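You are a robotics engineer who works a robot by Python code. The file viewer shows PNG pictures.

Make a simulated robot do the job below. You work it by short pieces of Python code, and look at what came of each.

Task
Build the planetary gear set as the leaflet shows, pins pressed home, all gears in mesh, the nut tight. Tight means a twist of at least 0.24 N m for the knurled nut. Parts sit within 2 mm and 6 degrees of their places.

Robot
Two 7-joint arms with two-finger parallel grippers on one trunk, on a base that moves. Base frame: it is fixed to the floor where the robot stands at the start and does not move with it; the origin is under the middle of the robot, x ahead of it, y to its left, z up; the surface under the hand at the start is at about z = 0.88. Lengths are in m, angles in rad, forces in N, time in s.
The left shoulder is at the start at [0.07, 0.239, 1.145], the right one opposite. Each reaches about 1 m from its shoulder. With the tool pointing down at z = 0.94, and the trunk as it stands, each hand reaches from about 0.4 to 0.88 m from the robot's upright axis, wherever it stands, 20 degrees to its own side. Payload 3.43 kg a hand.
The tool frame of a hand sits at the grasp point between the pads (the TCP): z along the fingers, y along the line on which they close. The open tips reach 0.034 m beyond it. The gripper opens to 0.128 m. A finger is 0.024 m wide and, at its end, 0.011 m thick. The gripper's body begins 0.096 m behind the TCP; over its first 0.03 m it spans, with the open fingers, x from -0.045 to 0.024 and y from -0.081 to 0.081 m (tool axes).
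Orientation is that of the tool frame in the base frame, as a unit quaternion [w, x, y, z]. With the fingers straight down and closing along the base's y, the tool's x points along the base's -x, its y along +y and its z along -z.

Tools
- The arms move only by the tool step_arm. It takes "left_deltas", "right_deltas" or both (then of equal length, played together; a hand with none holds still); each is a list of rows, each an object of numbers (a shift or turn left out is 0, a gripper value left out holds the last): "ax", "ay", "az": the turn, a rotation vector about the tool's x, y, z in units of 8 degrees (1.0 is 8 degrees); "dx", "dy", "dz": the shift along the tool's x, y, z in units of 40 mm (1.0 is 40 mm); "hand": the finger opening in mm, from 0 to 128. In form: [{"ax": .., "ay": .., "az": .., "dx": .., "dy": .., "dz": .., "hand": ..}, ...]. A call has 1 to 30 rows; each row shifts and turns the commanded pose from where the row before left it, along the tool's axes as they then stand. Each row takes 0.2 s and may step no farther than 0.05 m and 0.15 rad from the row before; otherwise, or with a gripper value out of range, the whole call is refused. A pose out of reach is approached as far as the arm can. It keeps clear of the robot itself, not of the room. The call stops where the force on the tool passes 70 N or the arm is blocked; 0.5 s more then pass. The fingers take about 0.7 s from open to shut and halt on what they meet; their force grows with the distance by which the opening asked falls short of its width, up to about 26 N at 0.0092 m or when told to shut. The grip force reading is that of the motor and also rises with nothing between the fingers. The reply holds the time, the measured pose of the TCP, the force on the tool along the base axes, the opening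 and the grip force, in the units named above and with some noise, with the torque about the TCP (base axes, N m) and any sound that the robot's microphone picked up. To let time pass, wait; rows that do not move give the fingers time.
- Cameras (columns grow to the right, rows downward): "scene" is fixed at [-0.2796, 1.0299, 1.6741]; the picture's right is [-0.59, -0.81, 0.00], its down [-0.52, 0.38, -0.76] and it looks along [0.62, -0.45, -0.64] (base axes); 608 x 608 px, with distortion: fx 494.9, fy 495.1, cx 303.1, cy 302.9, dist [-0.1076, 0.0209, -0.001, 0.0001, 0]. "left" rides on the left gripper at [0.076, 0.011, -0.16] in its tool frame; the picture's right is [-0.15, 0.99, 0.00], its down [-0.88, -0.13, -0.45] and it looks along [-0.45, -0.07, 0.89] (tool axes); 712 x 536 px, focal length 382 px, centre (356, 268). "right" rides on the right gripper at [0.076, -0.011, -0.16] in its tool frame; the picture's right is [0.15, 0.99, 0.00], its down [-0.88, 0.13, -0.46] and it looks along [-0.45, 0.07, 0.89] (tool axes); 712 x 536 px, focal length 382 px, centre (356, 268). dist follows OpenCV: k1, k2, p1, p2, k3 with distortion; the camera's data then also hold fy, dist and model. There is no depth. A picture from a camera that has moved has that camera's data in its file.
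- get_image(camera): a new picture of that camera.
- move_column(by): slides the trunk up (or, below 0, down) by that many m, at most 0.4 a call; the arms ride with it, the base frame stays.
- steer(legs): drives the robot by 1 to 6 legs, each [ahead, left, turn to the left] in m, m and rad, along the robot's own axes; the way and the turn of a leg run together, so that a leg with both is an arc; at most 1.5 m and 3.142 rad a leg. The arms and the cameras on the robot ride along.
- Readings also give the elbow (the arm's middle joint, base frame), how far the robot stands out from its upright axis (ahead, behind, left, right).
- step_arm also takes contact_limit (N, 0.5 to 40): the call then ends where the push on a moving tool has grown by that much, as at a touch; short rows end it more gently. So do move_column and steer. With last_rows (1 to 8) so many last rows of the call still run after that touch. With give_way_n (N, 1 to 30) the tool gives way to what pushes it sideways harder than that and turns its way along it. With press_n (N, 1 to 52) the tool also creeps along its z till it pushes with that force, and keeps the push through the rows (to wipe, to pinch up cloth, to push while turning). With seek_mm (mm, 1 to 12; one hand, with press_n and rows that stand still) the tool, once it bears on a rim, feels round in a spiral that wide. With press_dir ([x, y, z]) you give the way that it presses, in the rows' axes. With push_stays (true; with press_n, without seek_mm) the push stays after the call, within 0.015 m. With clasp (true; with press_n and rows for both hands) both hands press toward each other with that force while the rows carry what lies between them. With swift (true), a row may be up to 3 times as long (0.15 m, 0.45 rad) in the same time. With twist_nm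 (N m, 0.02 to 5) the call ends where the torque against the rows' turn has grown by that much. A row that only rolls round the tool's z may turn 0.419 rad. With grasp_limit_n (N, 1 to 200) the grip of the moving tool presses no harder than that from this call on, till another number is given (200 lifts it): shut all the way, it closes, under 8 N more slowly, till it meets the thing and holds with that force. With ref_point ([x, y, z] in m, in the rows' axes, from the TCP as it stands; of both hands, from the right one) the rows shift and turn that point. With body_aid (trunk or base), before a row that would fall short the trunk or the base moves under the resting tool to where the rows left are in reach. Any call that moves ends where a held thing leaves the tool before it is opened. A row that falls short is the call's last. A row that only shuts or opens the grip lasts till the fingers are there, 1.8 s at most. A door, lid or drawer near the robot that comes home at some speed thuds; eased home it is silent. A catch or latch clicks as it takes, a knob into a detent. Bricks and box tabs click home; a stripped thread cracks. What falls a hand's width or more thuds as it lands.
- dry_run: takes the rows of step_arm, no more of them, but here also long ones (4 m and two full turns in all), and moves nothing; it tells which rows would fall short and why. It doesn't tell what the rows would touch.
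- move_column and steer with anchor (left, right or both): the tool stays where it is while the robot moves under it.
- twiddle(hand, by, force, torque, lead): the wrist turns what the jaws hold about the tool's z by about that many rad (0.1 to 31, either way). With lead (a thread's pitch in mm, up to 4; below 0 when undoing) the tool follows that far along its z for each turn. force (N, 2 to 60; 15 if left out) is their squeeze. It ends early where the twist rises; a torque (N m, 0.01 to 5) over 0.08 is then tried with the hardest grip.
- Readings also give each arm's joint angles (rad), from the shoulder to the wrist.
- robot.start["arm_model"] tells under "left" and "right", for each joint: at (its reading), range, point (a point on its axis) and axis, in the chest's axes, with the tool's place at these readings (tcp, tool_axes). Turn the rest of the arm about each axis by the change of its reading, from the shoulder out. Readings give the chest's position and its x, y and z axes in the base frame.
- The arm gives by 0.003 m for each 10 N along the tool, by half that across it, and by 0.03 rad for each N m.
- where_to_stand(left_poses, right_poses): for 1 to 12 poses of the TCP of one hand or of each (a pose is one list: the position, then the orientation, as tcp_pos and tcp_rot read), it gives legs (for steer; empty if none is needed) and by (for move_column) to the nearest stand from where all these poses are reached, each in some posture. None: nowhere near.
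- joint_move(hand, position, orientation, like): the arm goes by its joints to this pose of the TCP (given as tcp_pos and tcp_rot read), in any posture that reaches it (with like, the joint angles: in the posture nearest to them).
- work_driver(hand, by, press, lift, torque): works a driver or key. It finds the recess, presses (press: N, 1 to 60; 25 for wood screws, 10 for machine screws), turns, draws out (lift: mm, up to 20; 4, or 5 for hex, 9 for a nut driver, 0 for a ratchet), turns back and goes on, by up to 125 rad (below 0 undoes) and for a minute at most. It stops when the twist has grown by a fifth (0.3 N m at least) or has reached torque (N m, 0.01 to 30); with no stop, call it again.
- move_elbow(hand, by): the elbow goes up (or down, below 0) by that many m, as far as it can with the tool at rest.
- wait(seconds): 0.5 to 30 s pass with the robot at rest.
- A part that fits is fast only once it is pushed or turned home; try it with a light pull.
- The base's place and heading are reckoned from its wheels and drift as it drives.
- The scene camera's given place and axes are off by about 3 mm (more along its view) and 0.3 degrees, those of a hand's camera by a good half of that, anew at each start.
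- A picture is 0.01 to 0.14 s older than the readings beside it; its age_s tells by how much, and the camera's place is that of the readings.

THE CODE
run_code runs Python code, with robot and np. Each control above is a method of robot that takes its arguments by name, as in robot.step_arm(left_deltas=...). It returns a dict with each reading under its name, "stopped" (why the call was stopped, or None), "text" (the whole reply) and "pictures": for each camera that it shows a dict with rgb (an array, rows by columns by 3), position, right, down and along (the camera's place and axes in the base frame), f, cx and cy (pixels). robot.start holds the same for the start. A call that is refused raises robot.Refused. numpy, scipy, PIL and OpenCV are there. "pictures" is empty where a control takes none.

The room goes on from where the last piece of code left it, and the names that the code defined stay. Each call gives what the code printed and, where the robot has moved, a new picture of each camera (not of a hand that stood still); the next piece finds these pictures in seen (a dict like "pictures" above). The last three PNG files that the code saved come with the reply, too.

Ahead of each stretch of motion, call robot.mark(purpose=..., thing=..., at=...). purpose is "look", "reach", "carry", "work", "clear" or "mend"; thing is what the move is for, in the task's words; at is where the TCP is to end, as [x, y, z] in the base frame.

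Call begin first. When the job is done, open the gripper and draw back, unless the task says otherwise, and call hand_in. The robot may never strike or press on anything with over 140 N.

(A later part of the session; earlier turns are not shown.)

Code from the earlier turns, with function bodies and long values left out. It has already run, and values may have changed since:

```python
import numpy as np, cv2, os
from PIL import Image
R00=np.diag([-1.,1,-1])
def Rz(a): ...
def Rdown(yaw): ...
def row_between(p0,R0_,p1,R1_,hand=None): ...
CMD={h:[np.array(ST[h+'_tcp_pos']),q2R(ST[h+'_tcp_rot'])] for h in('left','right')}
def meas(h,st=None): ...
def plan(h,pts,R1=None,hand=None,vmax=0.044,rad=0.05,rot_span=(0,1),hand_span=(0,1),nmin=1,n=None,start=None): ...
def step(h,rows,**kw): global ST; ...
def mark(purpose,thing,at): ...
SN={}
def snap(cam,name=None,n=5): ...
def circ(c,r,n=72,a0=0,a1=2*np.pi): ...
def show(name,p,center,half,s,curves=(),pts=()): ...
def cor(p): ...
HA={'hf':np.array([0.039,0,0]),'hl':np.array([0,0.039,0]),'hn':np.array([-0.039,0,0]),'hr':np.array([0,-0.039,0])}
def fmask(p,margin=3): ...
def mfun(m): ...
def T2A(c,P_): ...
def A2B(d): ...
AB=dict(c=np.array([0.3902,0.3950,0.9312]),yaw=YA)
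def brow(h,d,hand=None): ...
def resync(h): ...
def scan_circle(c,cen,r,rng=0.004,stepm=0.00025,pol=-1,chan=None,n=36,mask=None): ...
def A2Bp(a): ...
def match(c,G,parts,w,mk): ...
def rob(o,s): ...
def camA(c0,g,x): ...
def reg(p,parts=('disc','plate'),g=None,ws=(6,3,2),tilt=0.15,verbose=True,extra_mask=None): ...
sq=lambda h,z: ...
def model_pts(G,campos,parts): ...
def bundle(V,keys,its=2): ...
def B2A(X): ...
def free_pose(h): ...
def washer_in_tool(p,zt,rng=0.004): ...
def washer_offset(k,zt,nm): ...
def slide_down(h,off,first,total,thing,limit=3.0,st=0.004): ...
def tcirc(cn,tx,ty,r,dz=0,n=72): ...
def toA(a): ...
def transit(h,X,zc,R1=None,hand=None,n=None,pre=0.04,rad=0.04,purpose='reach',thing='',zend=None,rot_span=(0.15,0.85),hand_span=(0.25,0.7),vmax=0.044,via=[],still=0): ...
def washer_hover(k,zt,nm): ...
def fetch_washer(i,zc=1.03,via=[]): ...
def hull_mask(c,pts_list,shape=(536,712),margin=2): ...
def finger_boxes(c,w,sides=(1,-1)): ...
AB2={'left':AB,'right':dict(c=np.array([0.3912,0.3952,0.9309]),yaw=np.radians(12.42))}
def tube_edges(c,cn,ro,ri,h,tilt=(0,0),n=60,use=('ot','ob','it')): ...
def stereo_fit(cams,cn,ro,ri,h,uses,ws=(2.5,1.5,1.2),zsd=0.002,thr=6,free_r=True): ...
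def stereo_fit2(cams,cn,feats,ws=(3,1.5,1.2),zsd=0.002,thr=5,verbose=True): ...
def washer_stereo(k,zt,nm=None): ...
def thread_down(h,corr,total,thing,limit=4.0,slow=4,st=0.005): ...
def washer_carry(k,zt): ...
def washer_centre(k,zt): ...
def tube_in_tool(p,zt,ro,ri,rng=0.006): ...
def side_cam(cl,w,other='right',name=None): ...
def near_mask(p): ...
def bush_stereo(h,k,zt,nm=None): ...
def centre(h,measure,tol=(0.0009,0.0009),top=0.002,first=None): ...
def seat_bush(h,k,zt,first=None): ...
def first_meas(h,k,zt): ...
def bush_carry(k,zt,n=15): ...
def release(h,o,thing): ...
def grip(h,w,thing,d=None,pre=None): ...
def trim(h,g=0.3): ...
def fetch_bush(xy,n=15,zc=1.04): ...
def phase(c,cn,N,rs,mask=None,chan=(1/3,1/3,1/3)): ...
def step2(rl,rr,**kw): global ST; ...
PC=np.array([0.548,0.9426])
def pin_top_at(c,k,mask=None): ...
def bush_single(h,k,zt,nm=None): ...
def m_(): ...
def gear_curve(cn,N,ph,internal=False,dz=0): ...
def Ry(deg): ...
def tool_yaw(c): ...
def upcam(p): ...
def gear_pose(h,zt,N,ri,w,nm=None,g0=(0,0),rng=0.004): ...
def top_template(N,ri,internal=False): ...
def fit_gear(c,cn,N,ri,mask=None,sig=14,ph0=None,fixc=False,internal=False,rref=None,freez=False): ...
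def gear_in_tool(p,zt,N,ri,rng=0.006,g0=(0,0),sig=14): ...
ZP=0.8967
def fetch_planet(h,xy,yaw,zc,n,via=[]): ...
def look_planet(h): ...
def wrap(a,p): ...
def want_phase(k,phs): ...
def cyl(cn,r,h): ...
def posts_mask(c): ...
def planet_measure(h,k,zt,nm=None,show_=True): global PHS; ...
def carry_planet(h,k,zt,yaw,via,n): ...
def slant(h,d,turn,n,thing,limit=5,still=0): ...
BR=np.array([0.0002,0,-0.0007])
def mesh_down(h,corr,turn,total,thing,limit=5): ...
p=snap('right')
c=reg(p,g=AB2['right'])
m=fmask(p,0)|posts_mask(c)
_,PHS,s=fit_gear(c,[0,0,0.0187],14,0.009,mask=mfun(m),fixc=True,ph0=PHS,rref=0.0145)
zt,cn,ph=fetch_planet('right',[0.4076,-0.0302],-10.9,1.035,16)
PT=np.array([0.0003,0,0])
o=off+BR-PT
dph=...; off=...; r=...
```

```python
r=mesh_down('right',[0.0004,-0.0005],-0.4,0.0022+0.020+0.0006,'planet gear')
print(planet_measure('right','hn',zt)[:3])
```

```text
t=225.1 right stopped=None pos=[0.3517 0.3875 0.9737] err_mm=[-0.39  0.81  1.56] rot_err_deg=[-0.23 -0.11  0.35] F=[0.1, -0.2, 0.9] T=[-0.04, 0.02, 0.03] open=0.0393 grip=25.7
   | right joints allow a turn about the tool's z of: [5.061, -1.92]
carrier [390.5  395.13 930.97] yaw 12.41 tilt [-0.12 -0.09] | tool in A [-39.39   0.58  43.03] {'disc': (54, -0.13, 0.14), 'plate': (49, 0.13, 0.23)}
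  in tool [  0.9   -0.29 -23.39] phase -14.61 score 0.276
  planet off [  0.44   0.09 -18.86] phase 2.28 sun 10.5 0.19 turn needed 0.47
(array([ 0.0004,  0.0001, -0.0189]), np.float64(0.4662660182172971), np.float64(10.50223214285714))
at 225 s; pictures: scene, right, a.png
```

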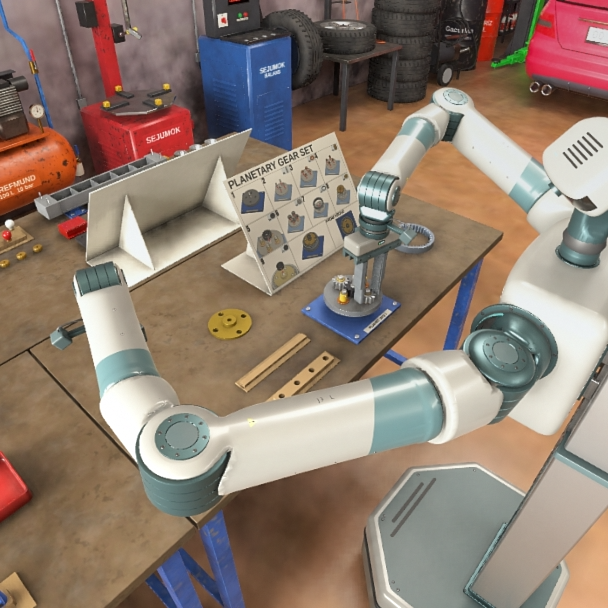

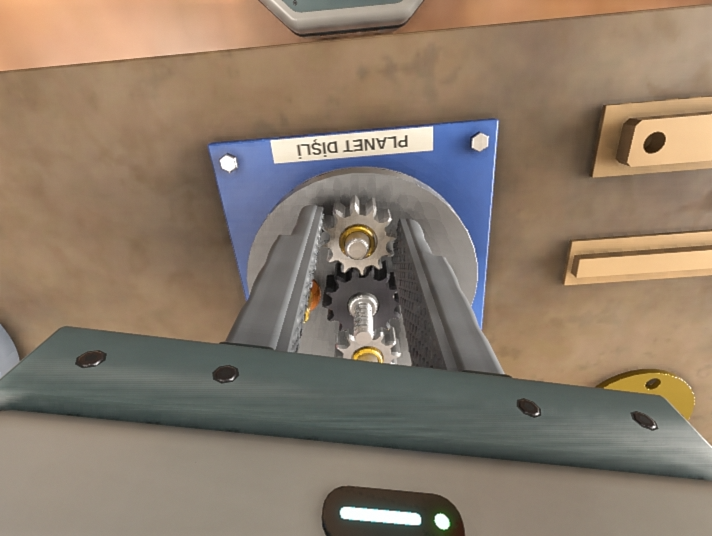

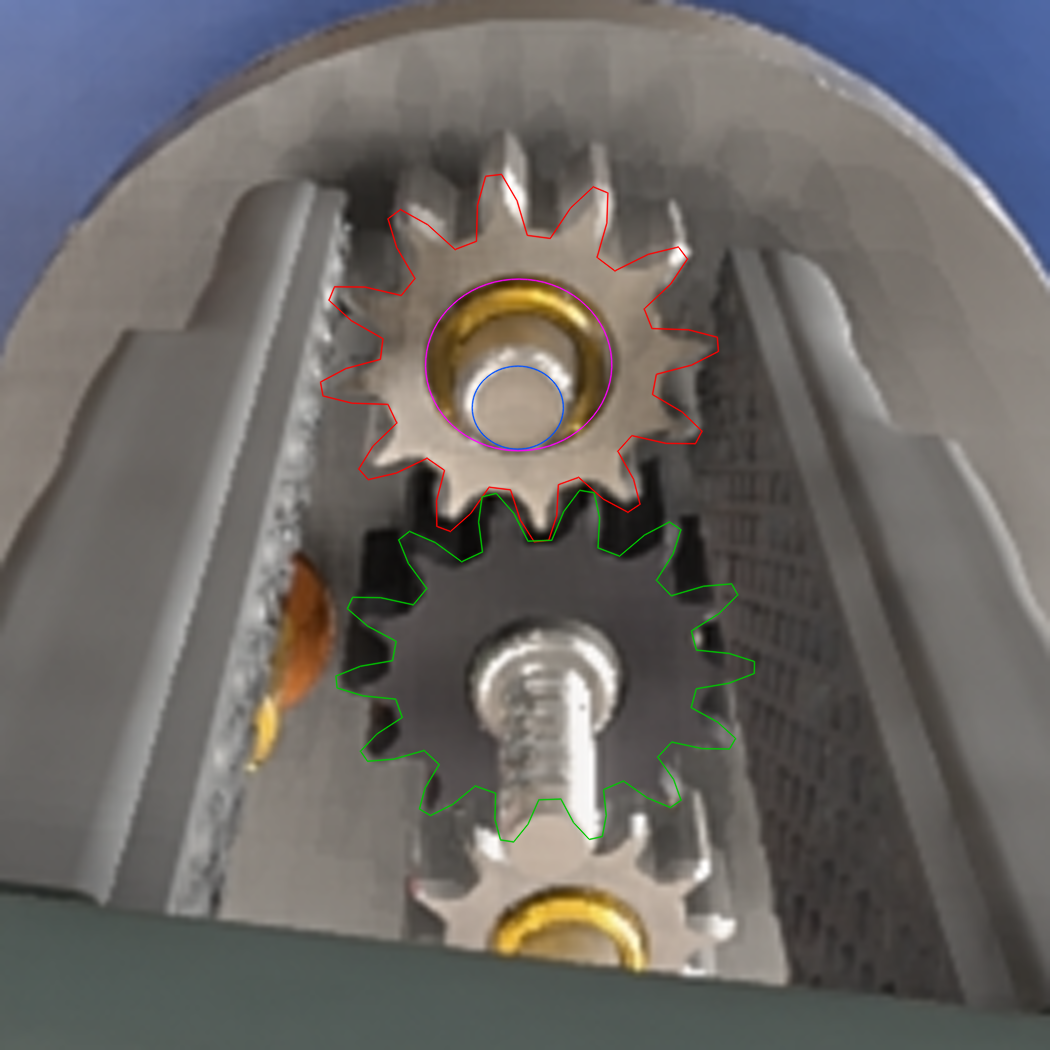

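```python
release('right',46,'planet gear')
RC=np.array([0.519,0.058,0.90])
yawR=AB['yaw']+np.radians(-45)
X=RC+Rdown(yawR)@np.array([0,-0.060,0]); X[2]=1.00
mark('clear','planet gear',X)
p=CMD['right'][0].copy()
rows,_=plan('right',[[p[0],p[1],1.04],[X[0],X[1],1.04],X],R1=Rdown(yawR),hand=34,rad=0.04,rot_span=(0.2,0.9),hand_span=(0.3,0.8),n=16)
print(len(rows),robot.dry_run(right_deltas=rows)['text'])
step('right',rows)
pr=snap('right','Rring0'); pr['open']=0.034
Image.fromarray(pr['rgb']).resize((1424,1072),Image.BICUBIC).save('b.png')
p=snap('left','LD2'); p['open']=0.056; c=cor(p); zt=c['t'][2]-ZP; print(c['t'],zt)
f,ph,uc=gear_in_tool(p,zt,12,0.0097,sig=22)
show('a.png',uc,f['c'],(70,60),7,[circ(f['c'],f['r']),gear_curve(f['c'],12,ph)])
```

```text
t=225.7 right stopped=None pos=[0.3515 0.3878 0.9735] err_mm=[-0.59  1.11  1.36] rot_err_deg=[-0.34 -0.11  0.35] F=[0.6, 0.0, 0.1] T=[0.0, 0.02, -0.02] open=0.0463 grip=0.0
   | right joints allow a turn about the tool's z of: [5.061, -1.92]
16 every row is in reach
t=229.6 right stopped=None pos=[0.4884 0.0065 1.0004] err_mm=[ 1.64 -0.9   0.4 ] rot_err_deg=[-0.   -0.    0.34] F=[0.8, 0.1, -0.1] T=[0.01, 0.0, 0.01] open=0.0342 grip=0.1
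   | right joints allow a turn about the tool's z of: [4.538, -1.396]
[0.3929 0.9322 0.9611] 0.06440676049334182
  in tool [  2.38   1.52 -64.41] phase -14.87 score 0.331
at 230 s; pictures: scene, right, b.png, a.png
```

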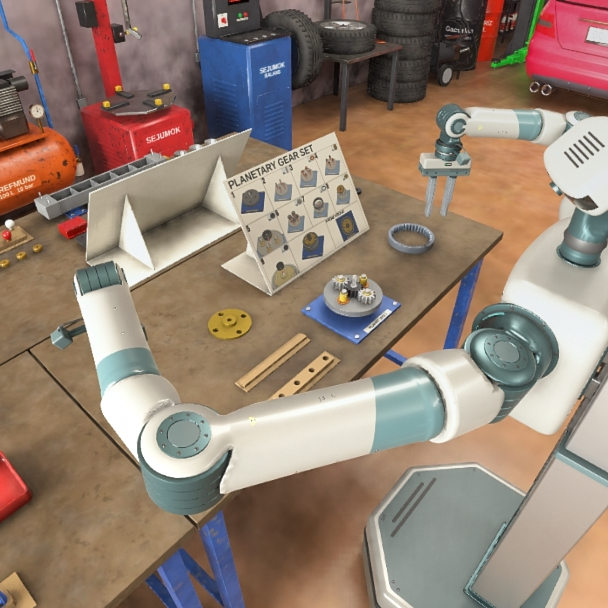

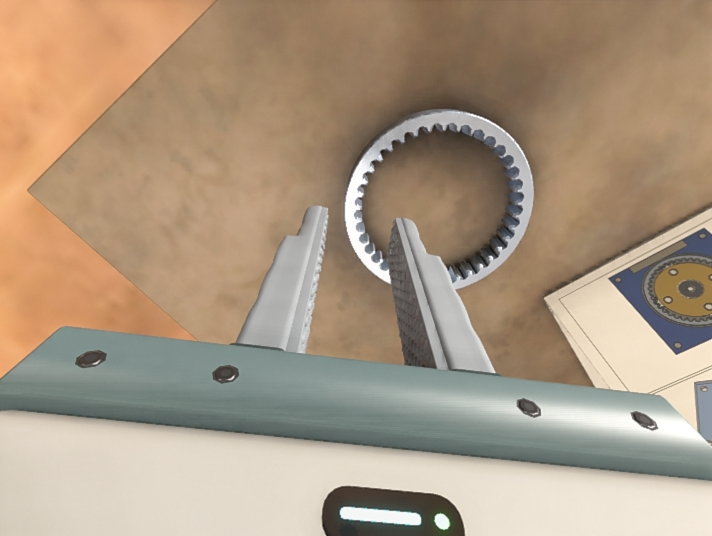

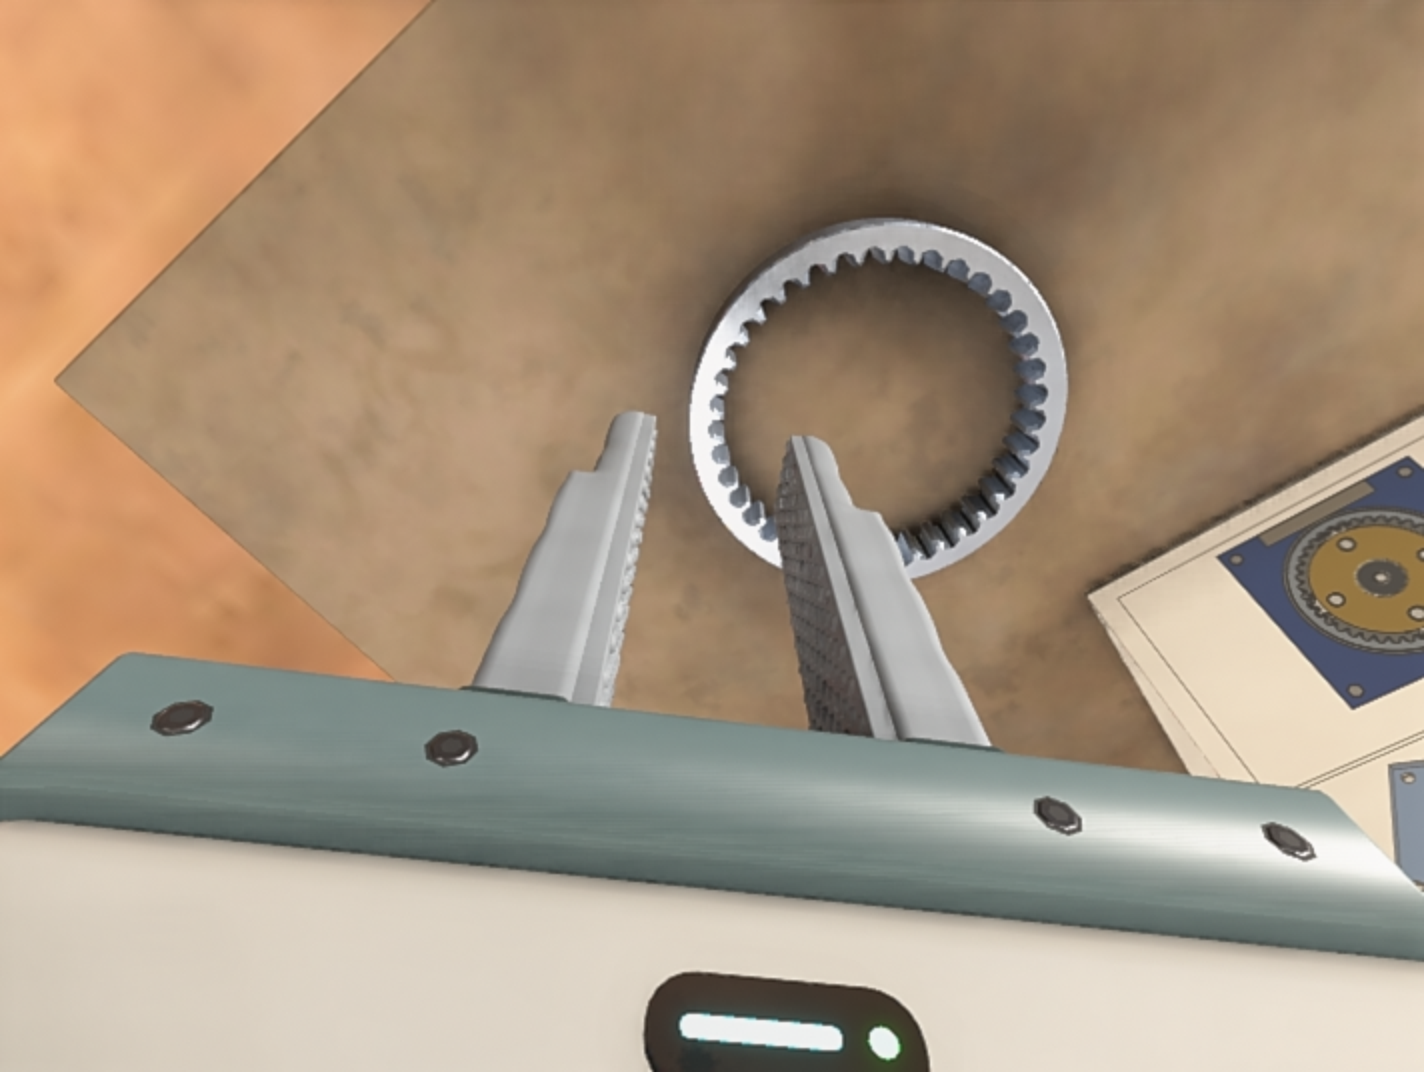

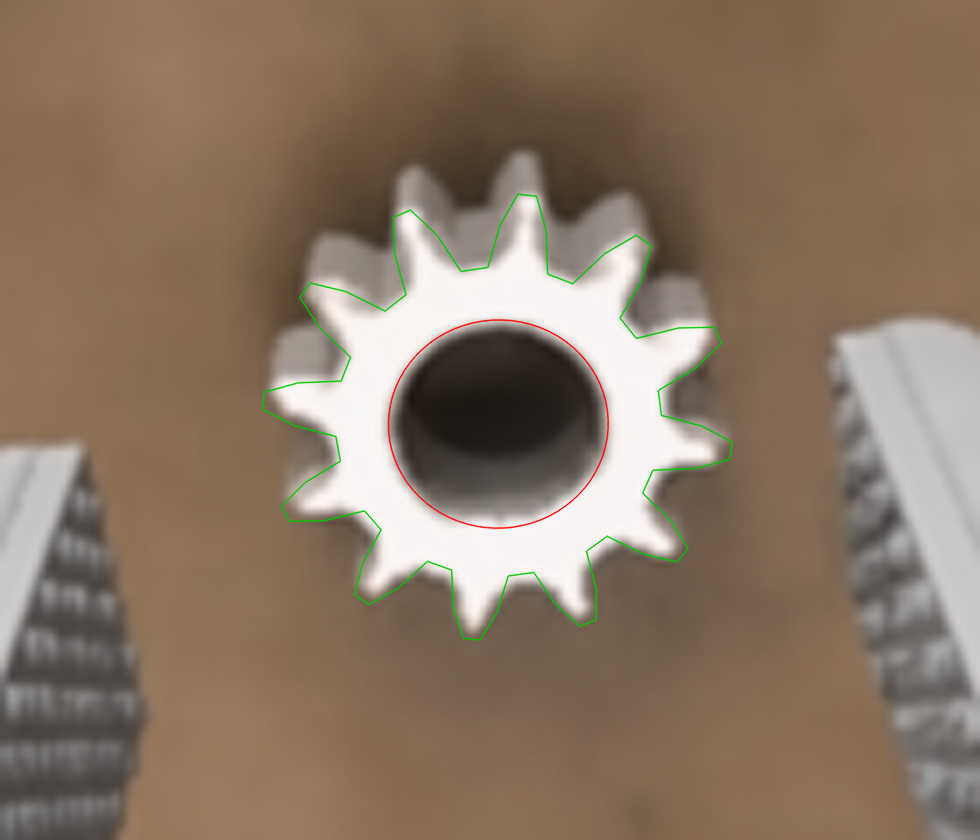

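```python
Pd=T2A(c,R00.T@f['c'])[0]; print(Pd)
X=np.r_[Pd[:2],0.9205]; mark('reach','planet gear',X)
rows,_=plan('left',[[X[0],X[1],0.945],X],n=5,rad=0.01)
step('left',rows)
zt,cn,ph=look_planet('left')
```

```text
[0.395  0.9301 0.8967]
t=231.0 left stopped=None pos=[0.3944 0.9317 0.9196] err_mm=[-0.59  1.64 -0.9 ] rot_err_deg=[-0.07 -0.25  0.13] F=[-0.8, -0.2, -0.6] T=[-0.03, -0.03, -0.02] open=0.0558 grip=0.1
   | left joints allow a turn about the tool's z of: [1.571, -4.189]
[0.3944 0.932  0.9189] 0.022222329267496788
  in tool [  1.48   1.27 -22.22] phase -15.68 score 0.346
at 231 s; pictures: scene, left, a.png
```

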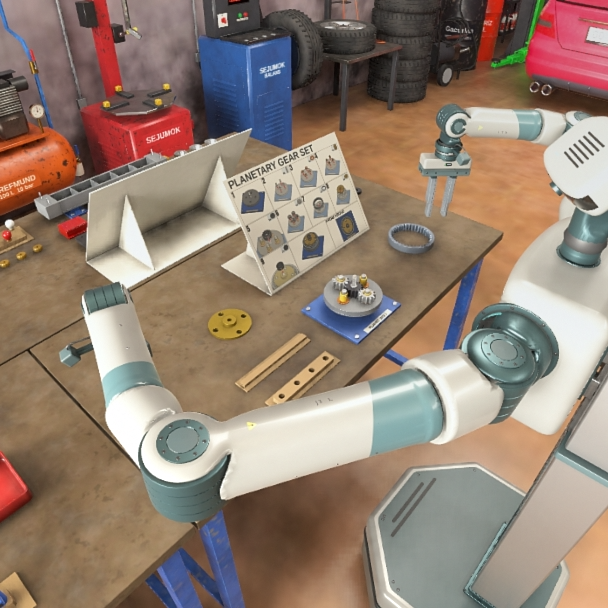

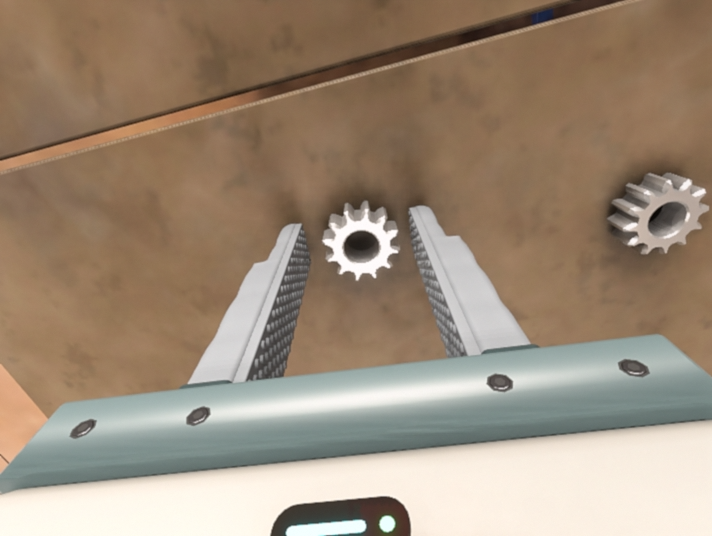

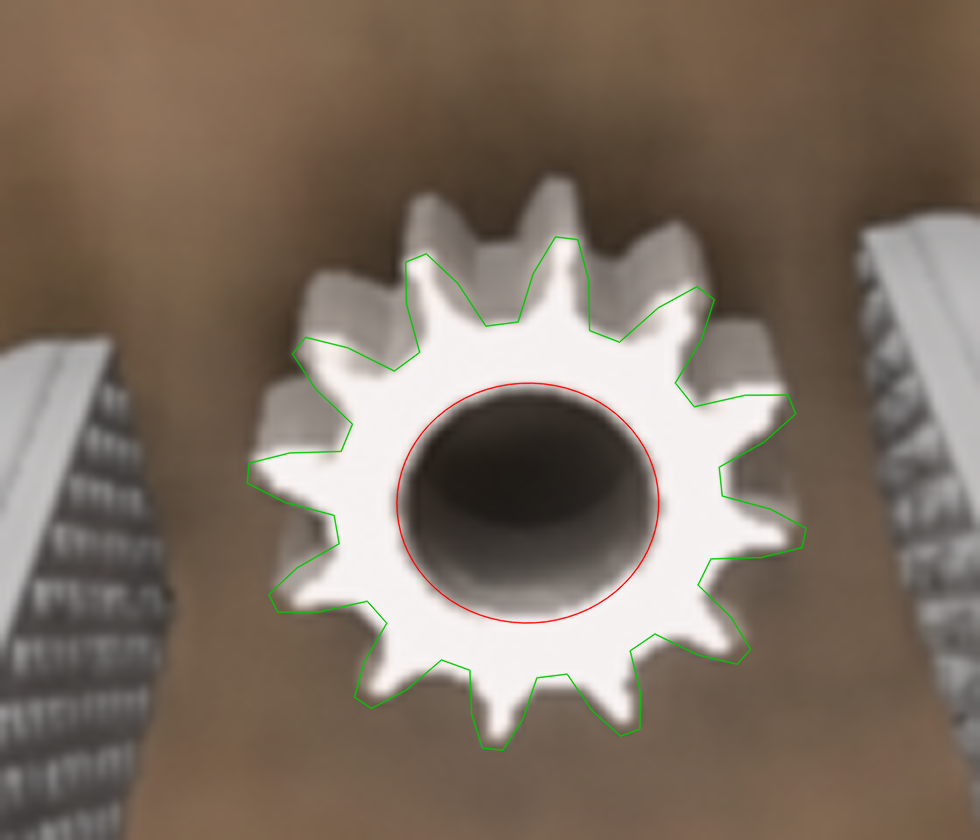

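```python
grip('left',0,'planet gear',d=R00.T@np.array([cn[0],cn[1],0])*0.8)
zt=cor(snap('left'))['t'][2]-ZP; print('zt',zt)
PHS=11.0
k='hr'; yawA=-90+wrap(want_phase(k,PHS)-15,30); print(yawA)
X=A2Bp(HA[k]+[0,0,0.031+0.007+0.016+zt])
transit('left',X,0.99,R1=Rdown(AB['yaw']+np.radians(yawA)),n=22,purpose='carry',thing='planet gear',zend=1.042,via=[A2Bp([0.03,0.20,0.111])],rad=0.035,still=1,rot_span=(0.1,0.8))
off,dph,phs,cl=planet_measure('left',k,zt,'Lhr0')
```

```text
t=232.1 left stopped=None pos=[0.3951 0.9298 0.9196] err_mm=[-1.04  0.8  -0.9 ] rot_err_deg=[-0.08 -0.09  0.13] F=[-0.4, -0.7, -0.1] T=[-0.01, 0.02, -0.03] open=0.039 grip=25.7
   | left joints allow a turn about the tool's z of: [1.571, -4.189]
zt 0.022744635234030808
-87.83333333333326
t=237.7 left stopped=None pos=[0.3994 0.3587 1.0082] err_mm=[0.66 1.58 0.46] rot_err_deg=[-0.14 -0.18  0.13] F=[-0.6, -0.9, -1.7] T=[-0.02, 0.0, 0.0] open=0.039 grip=25.7
   | left joints allow a turn about the tool's z of: [3.142, -3.665]
carrier [390.03 394.94 930.55] yaw 12.49 tilt [-0.05  0.02] | tool in A [  0.92 -37.19  77.14] {'disc': (68, 0.01, 0.12), 'plate': (39, 0.02, 0.1)}
  in tool [  1.3   -0.05 -22.74] phase -15.59 score 0.349
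  planet off [ 0.98  0.44 15.9 ] phase -13.22 sun 11.64 0.17 turn needed -0.37
at 238 s; pictures: scene, left, a.png
```

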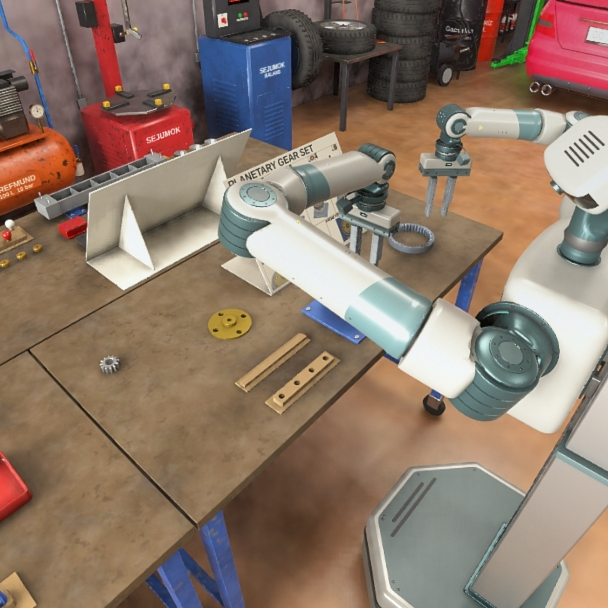

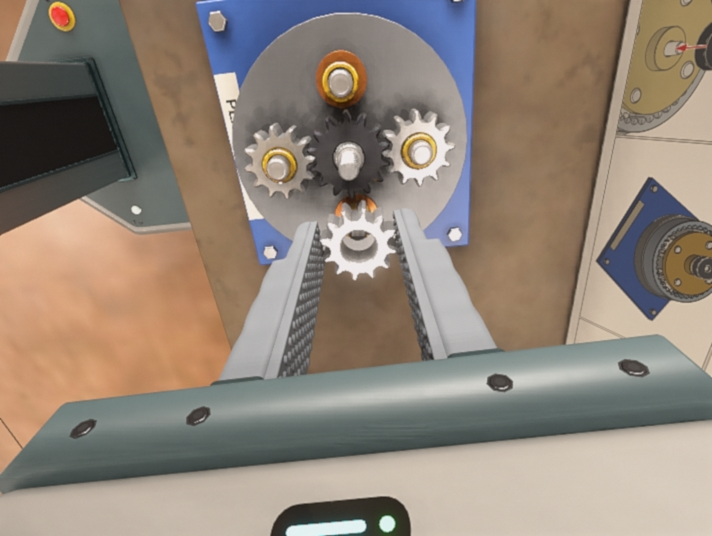

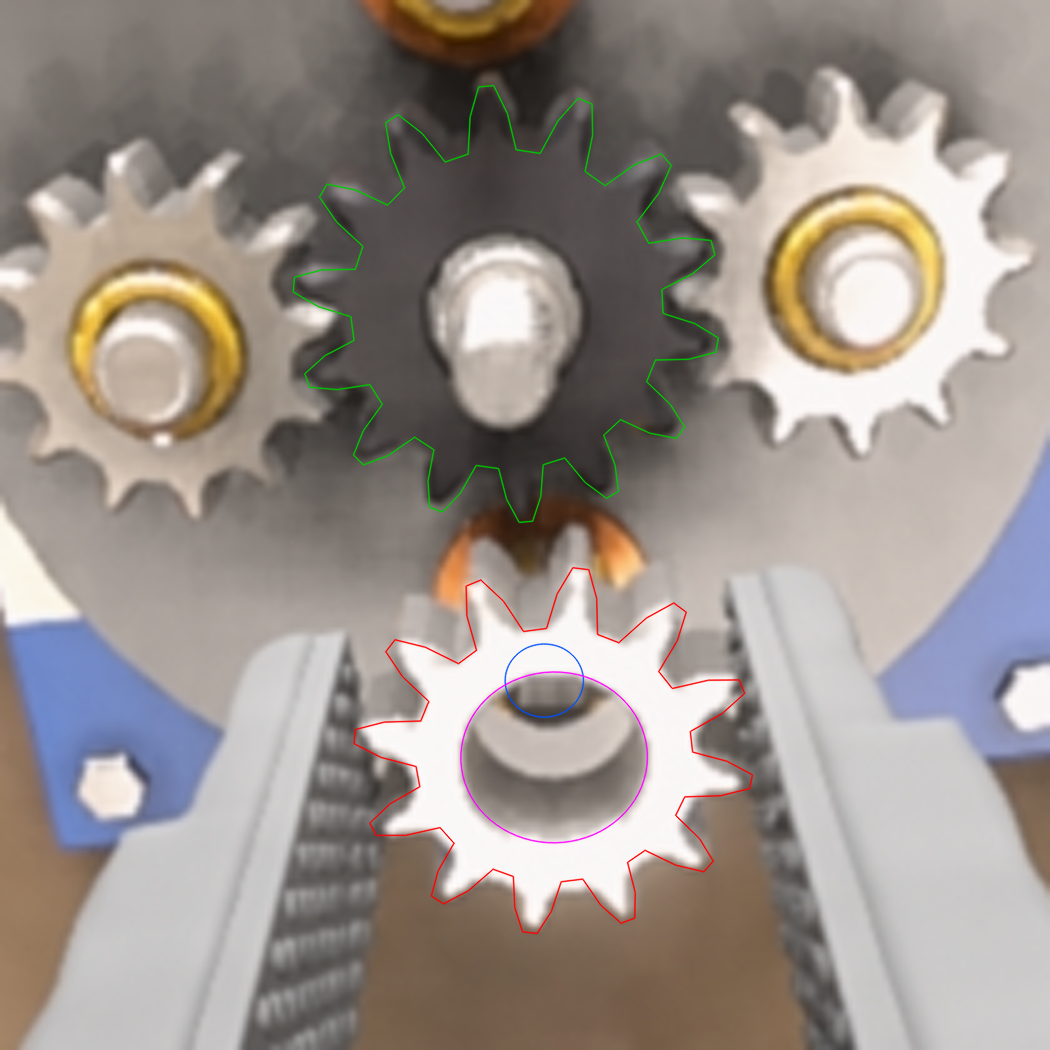

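```python
slant('left',[-0.0007,-0.0008,-0.0135],-0.3,5,'planet gear')
off,dph,phs,cl=planet_measure('left',k,zt,'Lhr1')
```

```text
t=239.2 left stopped=None pos=[0.3986 0.3566 0.9935] err_mm=[ 0.37  0.41 -0.74] rot_err_deg=[ 0.27 -0.21  0.17] F=[0.5, 0.1, -1.0] T=[-0.02, -0.01, 0.0] open=0.039 grip=26.3
   | left joints allow a turn about the tool's z of: [3.142, -3.665]
carrier [389.89 394.44 930.36] yaw 12.5 tilt [-0.04  0.04] | tool in A [ -0.08 -38.77  63.57] {'disc': (64, 0.01, 0.13), 'plate': (40, -0.02, 0.12)}
  in tool [  1.43  -0.04 -22.74] phase -15.73 score 0.351
  planet off [ 0.05 -1.12  2.33] phase -13.67 sun 11.16 0.19 turn needed 0.65
at 239 s; pictures: scene, left, a.png
```

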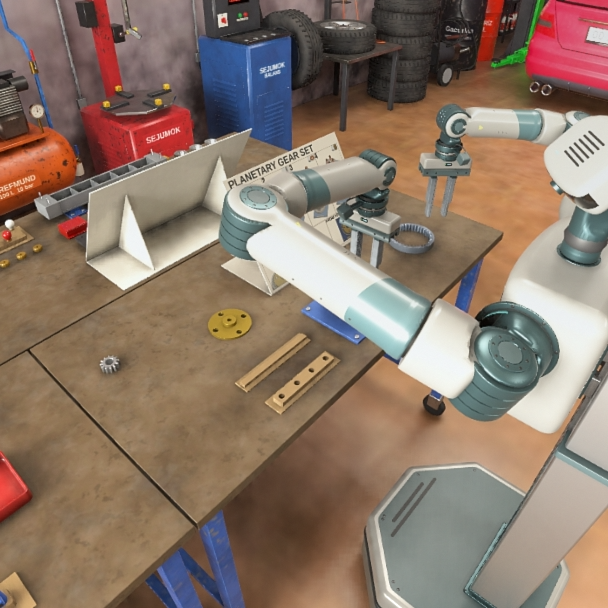

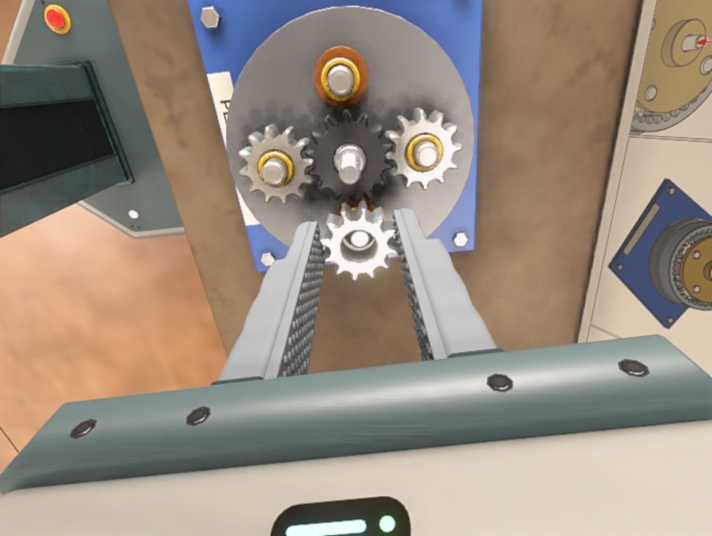

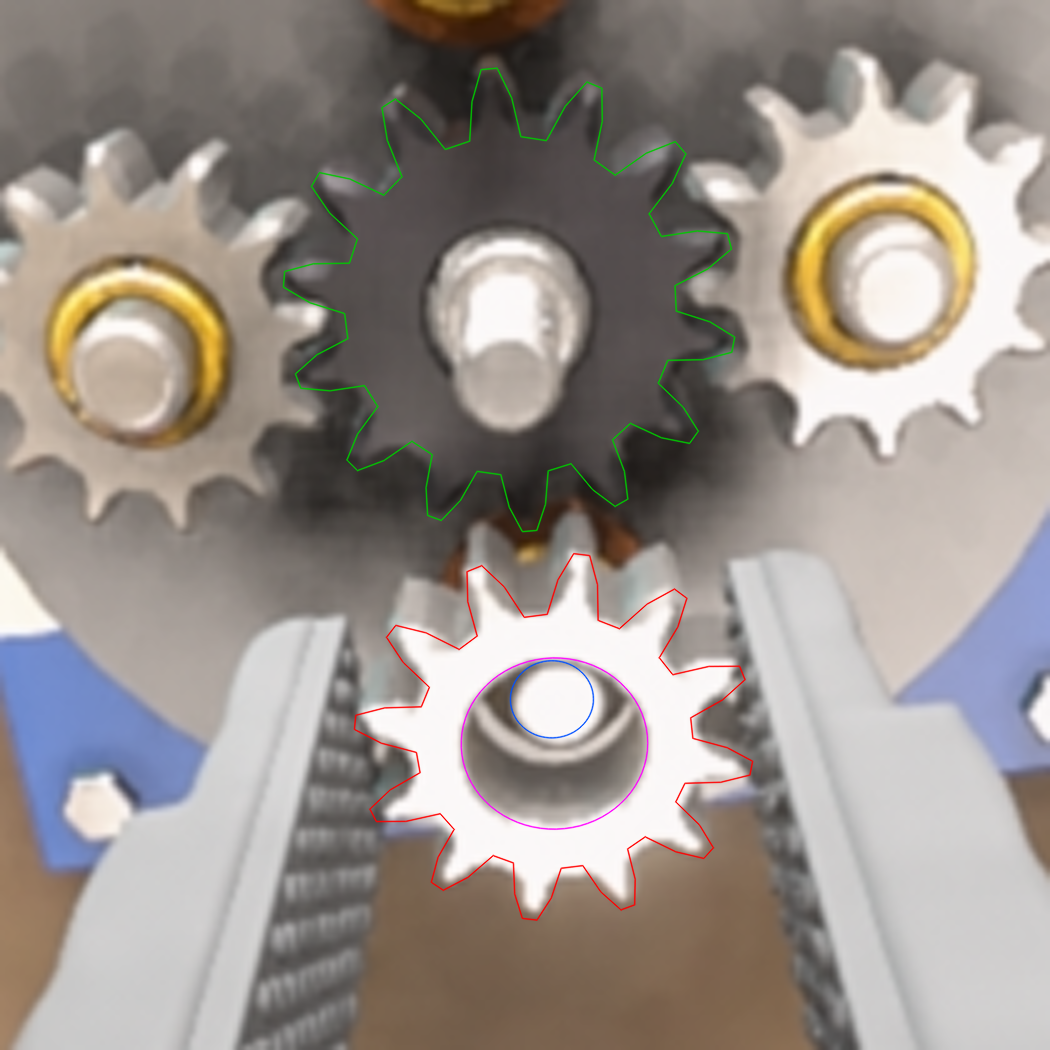

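```python
r=mesh_down('left',[0.0002,0.0006],0.4,0.0023+0.020+0.0005,'planet gear')
off,dph,phs,cl=planet_measure('left',k,zt,'Lhr2')
```

```text
t=242.1 left stopped=stopped in row 10 (left hand): the force on the tool changed by as much as was asked; the commanded pose now lies on the row's line, as far along as the tool got pos=[0.4    0.3577 0.9736] err_mm=[1.7  0.88 2.16] rot_err_deg=[ 0.25 -0.05  0.35] F=[-0.6, -0.4, 0.2] T=[0.0, 0.03, -0.02] open=0.039 grip=25.8
   | left joints allow a turn about the tool's z of: [3.142, -3.665]
   | stopped in row 10 (left hand): the force on the tool changed by as much as was asked; the commanded pose now lies on the row's line, as far along as the tool got
carrier [390.57 394.71 930.52] yaw 12.54 tilt [-0.06  0.06] | tool in A [  0.47 -38.24  42.65] {'disc': (48, 0.01, 0.13), 'plate': (37, -0.01, 0.12)}
  in tool [  1.72  -0.07 -22.74] phase -15.25 score 0.322
  planet off [  0.53  -0.89 -18.6 ] phase -12.71 sun 11.71 0.2 turn needed -0.95
at 242 s; pictures: scene, left, a.png
```

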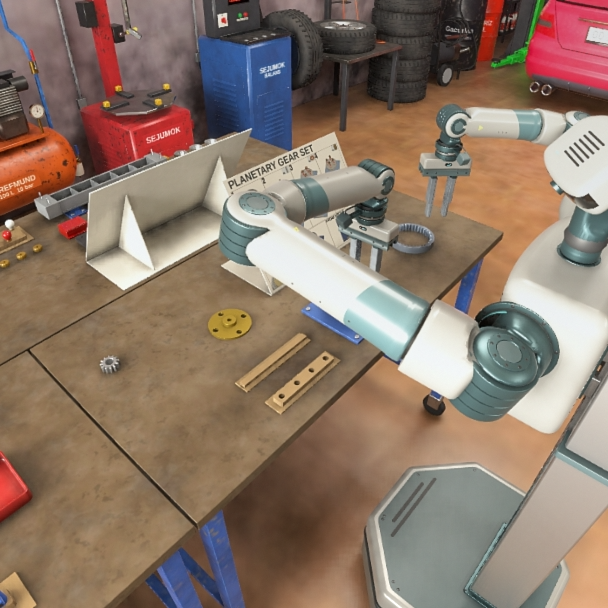

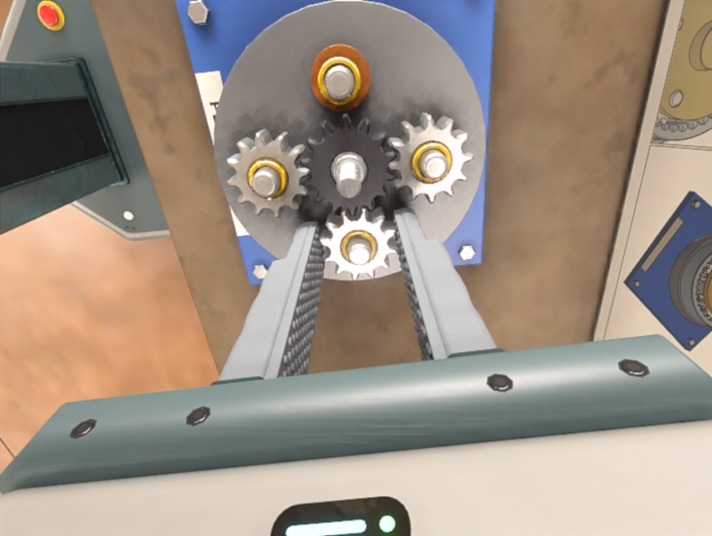

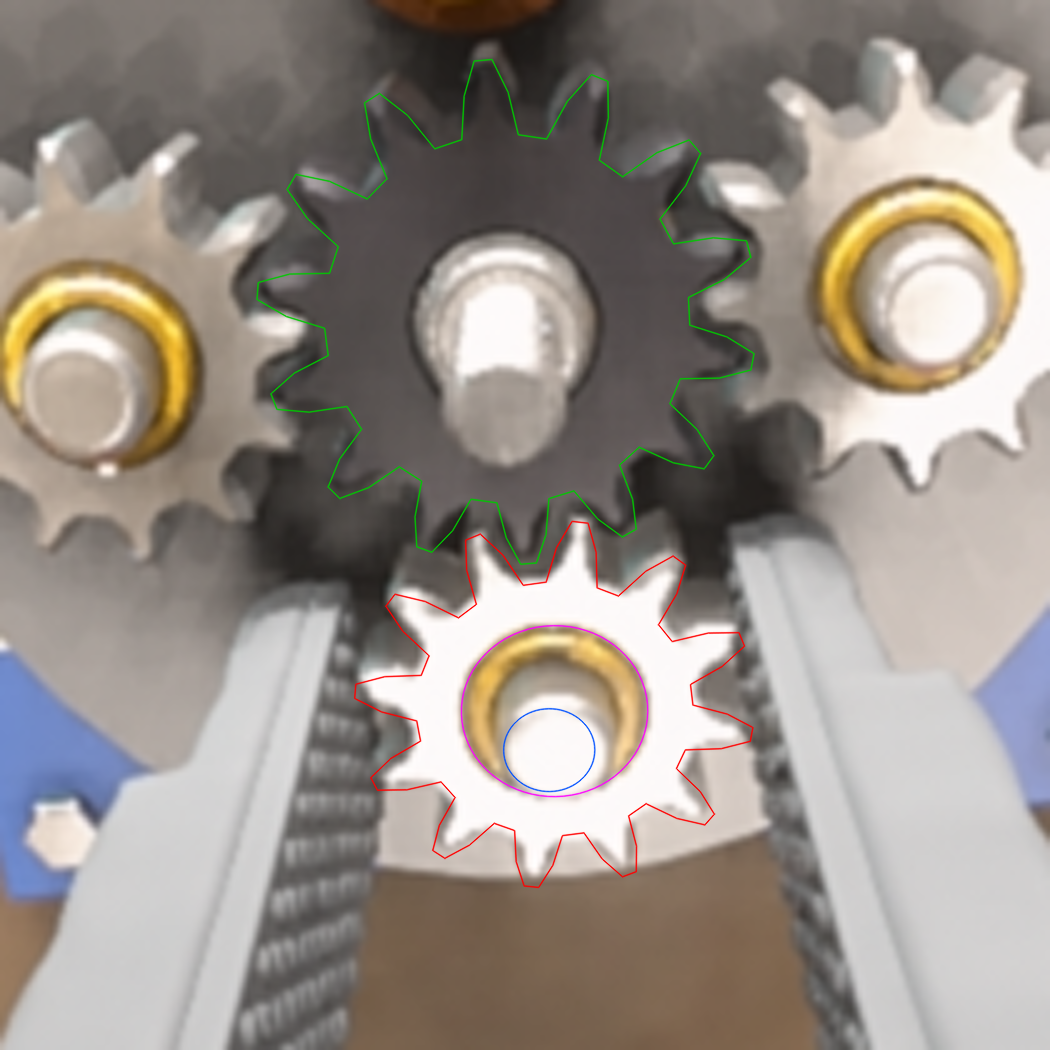

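```python
release('left',46,'planet gear')
# refine the last planet from the picture taken at the third one
c=cor(SN['LD2']); cc=scan_circle(c,[PC[0],PC[1],ZP],0.0097,rng=0.005,stepm=0.0005,pol=0)
cC,phC,s=fit_gear(c,cc,12,0.0097,sig=22); print(cC,phC,s, 'yawA',wrap(phC-15-12.5+90,30)-90)
X=np.r_[cC[:2],0.9215]; yawC=wrap(phC-15-12.5+90,30)-90
transit('left',X,1.045,R1=Rdown(AB['yaw']+np.radians(yawC)),hand=56,n=24,thing='planet gear',zend=0.985,rad=0.03,rot_span=(0.25,0.8),via=[A2Bp([0.03,0.15,0.114])],still=1)
zt,cn,ph=look_planet('left')
```

```text
t=242.9 left stopped=None pos=[0.4    0.358  0.9738] err_mm=[0.  0.3 0.2] rot_err_deg=[ 0.11 -0.23  0.35] F=[1.0, -0.4, -0.4] T=[-0.01, 0.0, 0.01] open=0.0461 grip=0.2
   | left joints allow a turn about the tool's z of: [3.142, -3.665]
[0.5495 0.9416 0.8967] -14.585967731726274 0.31802093044495866 yawA -102.08596773172627
t=248.1 left stopped=None pos=[0.5462 0.9417 0.922 ] err_mm=[-3.28  0.09  0.5 ] rot_err_deg=[ 0.08 -0.24  0.23] F=[-0.4, 0.3, -1.0] T=[0.01, -0.03, -0.02] open=0.0564 grip=0.0
   | left joints allow a turn about the tool's z of: [1.222, -4.712]
[0.5463 0.9419 0.9217] 0.02495120171990106
  in tool [  0.91   2.5  -24.95] phase -14.68 score 0.349
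at 248 s; pictures: scene, left, a.png
```

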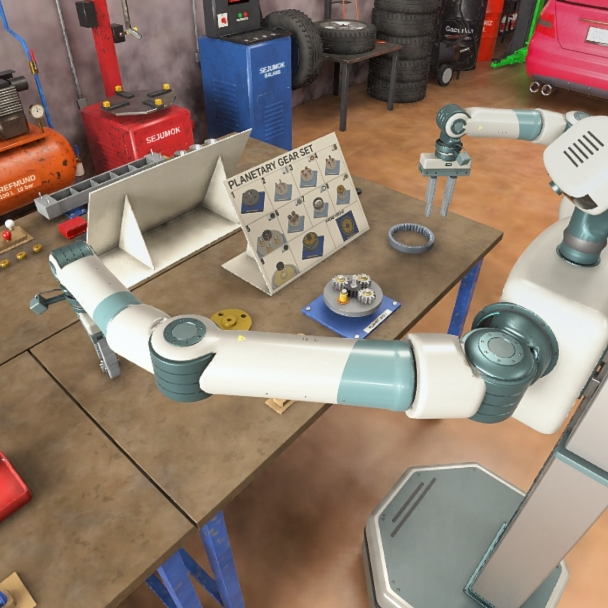

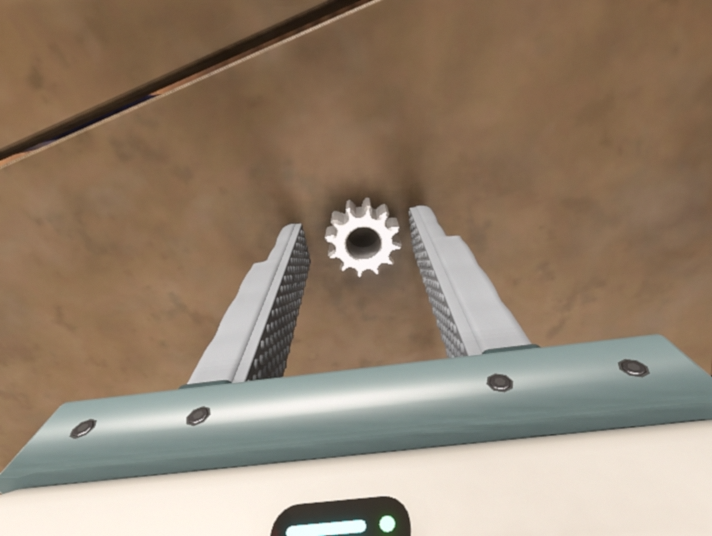

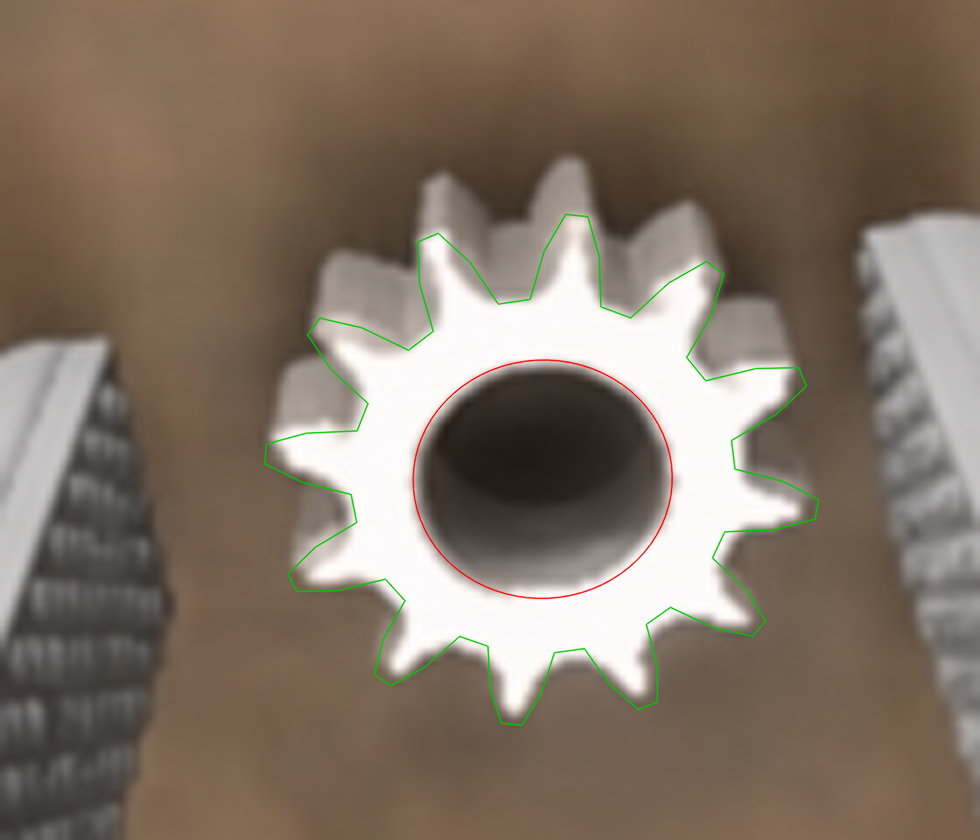

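```python
grip('left',0,'planet gear',d=R00.T@np.array([cn[0]*0.7,cn[1]*0.7,-0.0012]))
zt=cor(snap('left'))['t'][2]-ZP; print('zt',zt)
PHS=11.4
k='hl'; yawA=-90+wrap(want_phase(k,PHS)-15,30); print(yawA)
X=A2Bp(HA[k]+[0,0.0005,0.031+0.007+0.016+zt])
transit('left',X,0.99,R1=Rdown(AB['yaw']+np.radians(yawA)),n=21,purpose='carry',thing='planet gear',zend=1.035,via=[A2Bp([0.06,0.22,0.104])],rad=0.035,still=1,rot_span=(0.1,0.8))
off,dph,phs,cl=planet_measure('left',k,zt,'Lhl0')
```

```text
t=249.0 left stopped=None pos=[0.5479 0.9429 0.9214] err_mm=[-3.34  1.91  1.1 ] rot_err_deg=[ 0.08 -0.4   0.23] F=[-0.5, 0.7, 3.2] T=[0.04, -0.06, 0.01] open=0.0392 grip=26.1
   | left joints allow a turn about the tool's z of: [1.222, -4.712]
zt 0.0242990618347233
-88.30000000000001
t=253.7 left stopped=None pos=[0.3787 0.4349 1.0092] err_mm=[-3.05  1.14 -0.1 ] rot_err_deg=[ 0.09 -0.07 -0.14] F=[0.0, -0.6, -0.8] T=[0.03, -0.03, 0.0] open=0.0392 grip=26.0
   | left joints allow a turn about the tool's z of: [3.142, -3.665]
carrier [390.16 395.46 930.34] yaw 12.5 tilt [-0.01 -0.  ] | tool in A [-2.4  40.76 78.7 ] {'disc': (49, -0.0, 0.12), 'plate': (57, -0.0, 0.11)}
  in tool [  1.74   0.   -24.3 ] phase -15.1 score 0.338
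  planet off [-2.33  0.04 15.9 ] phase -13.54 sun 9.72 0.23 turn needed 2.2
at 254 s; pictures: scene, left, a.png
```

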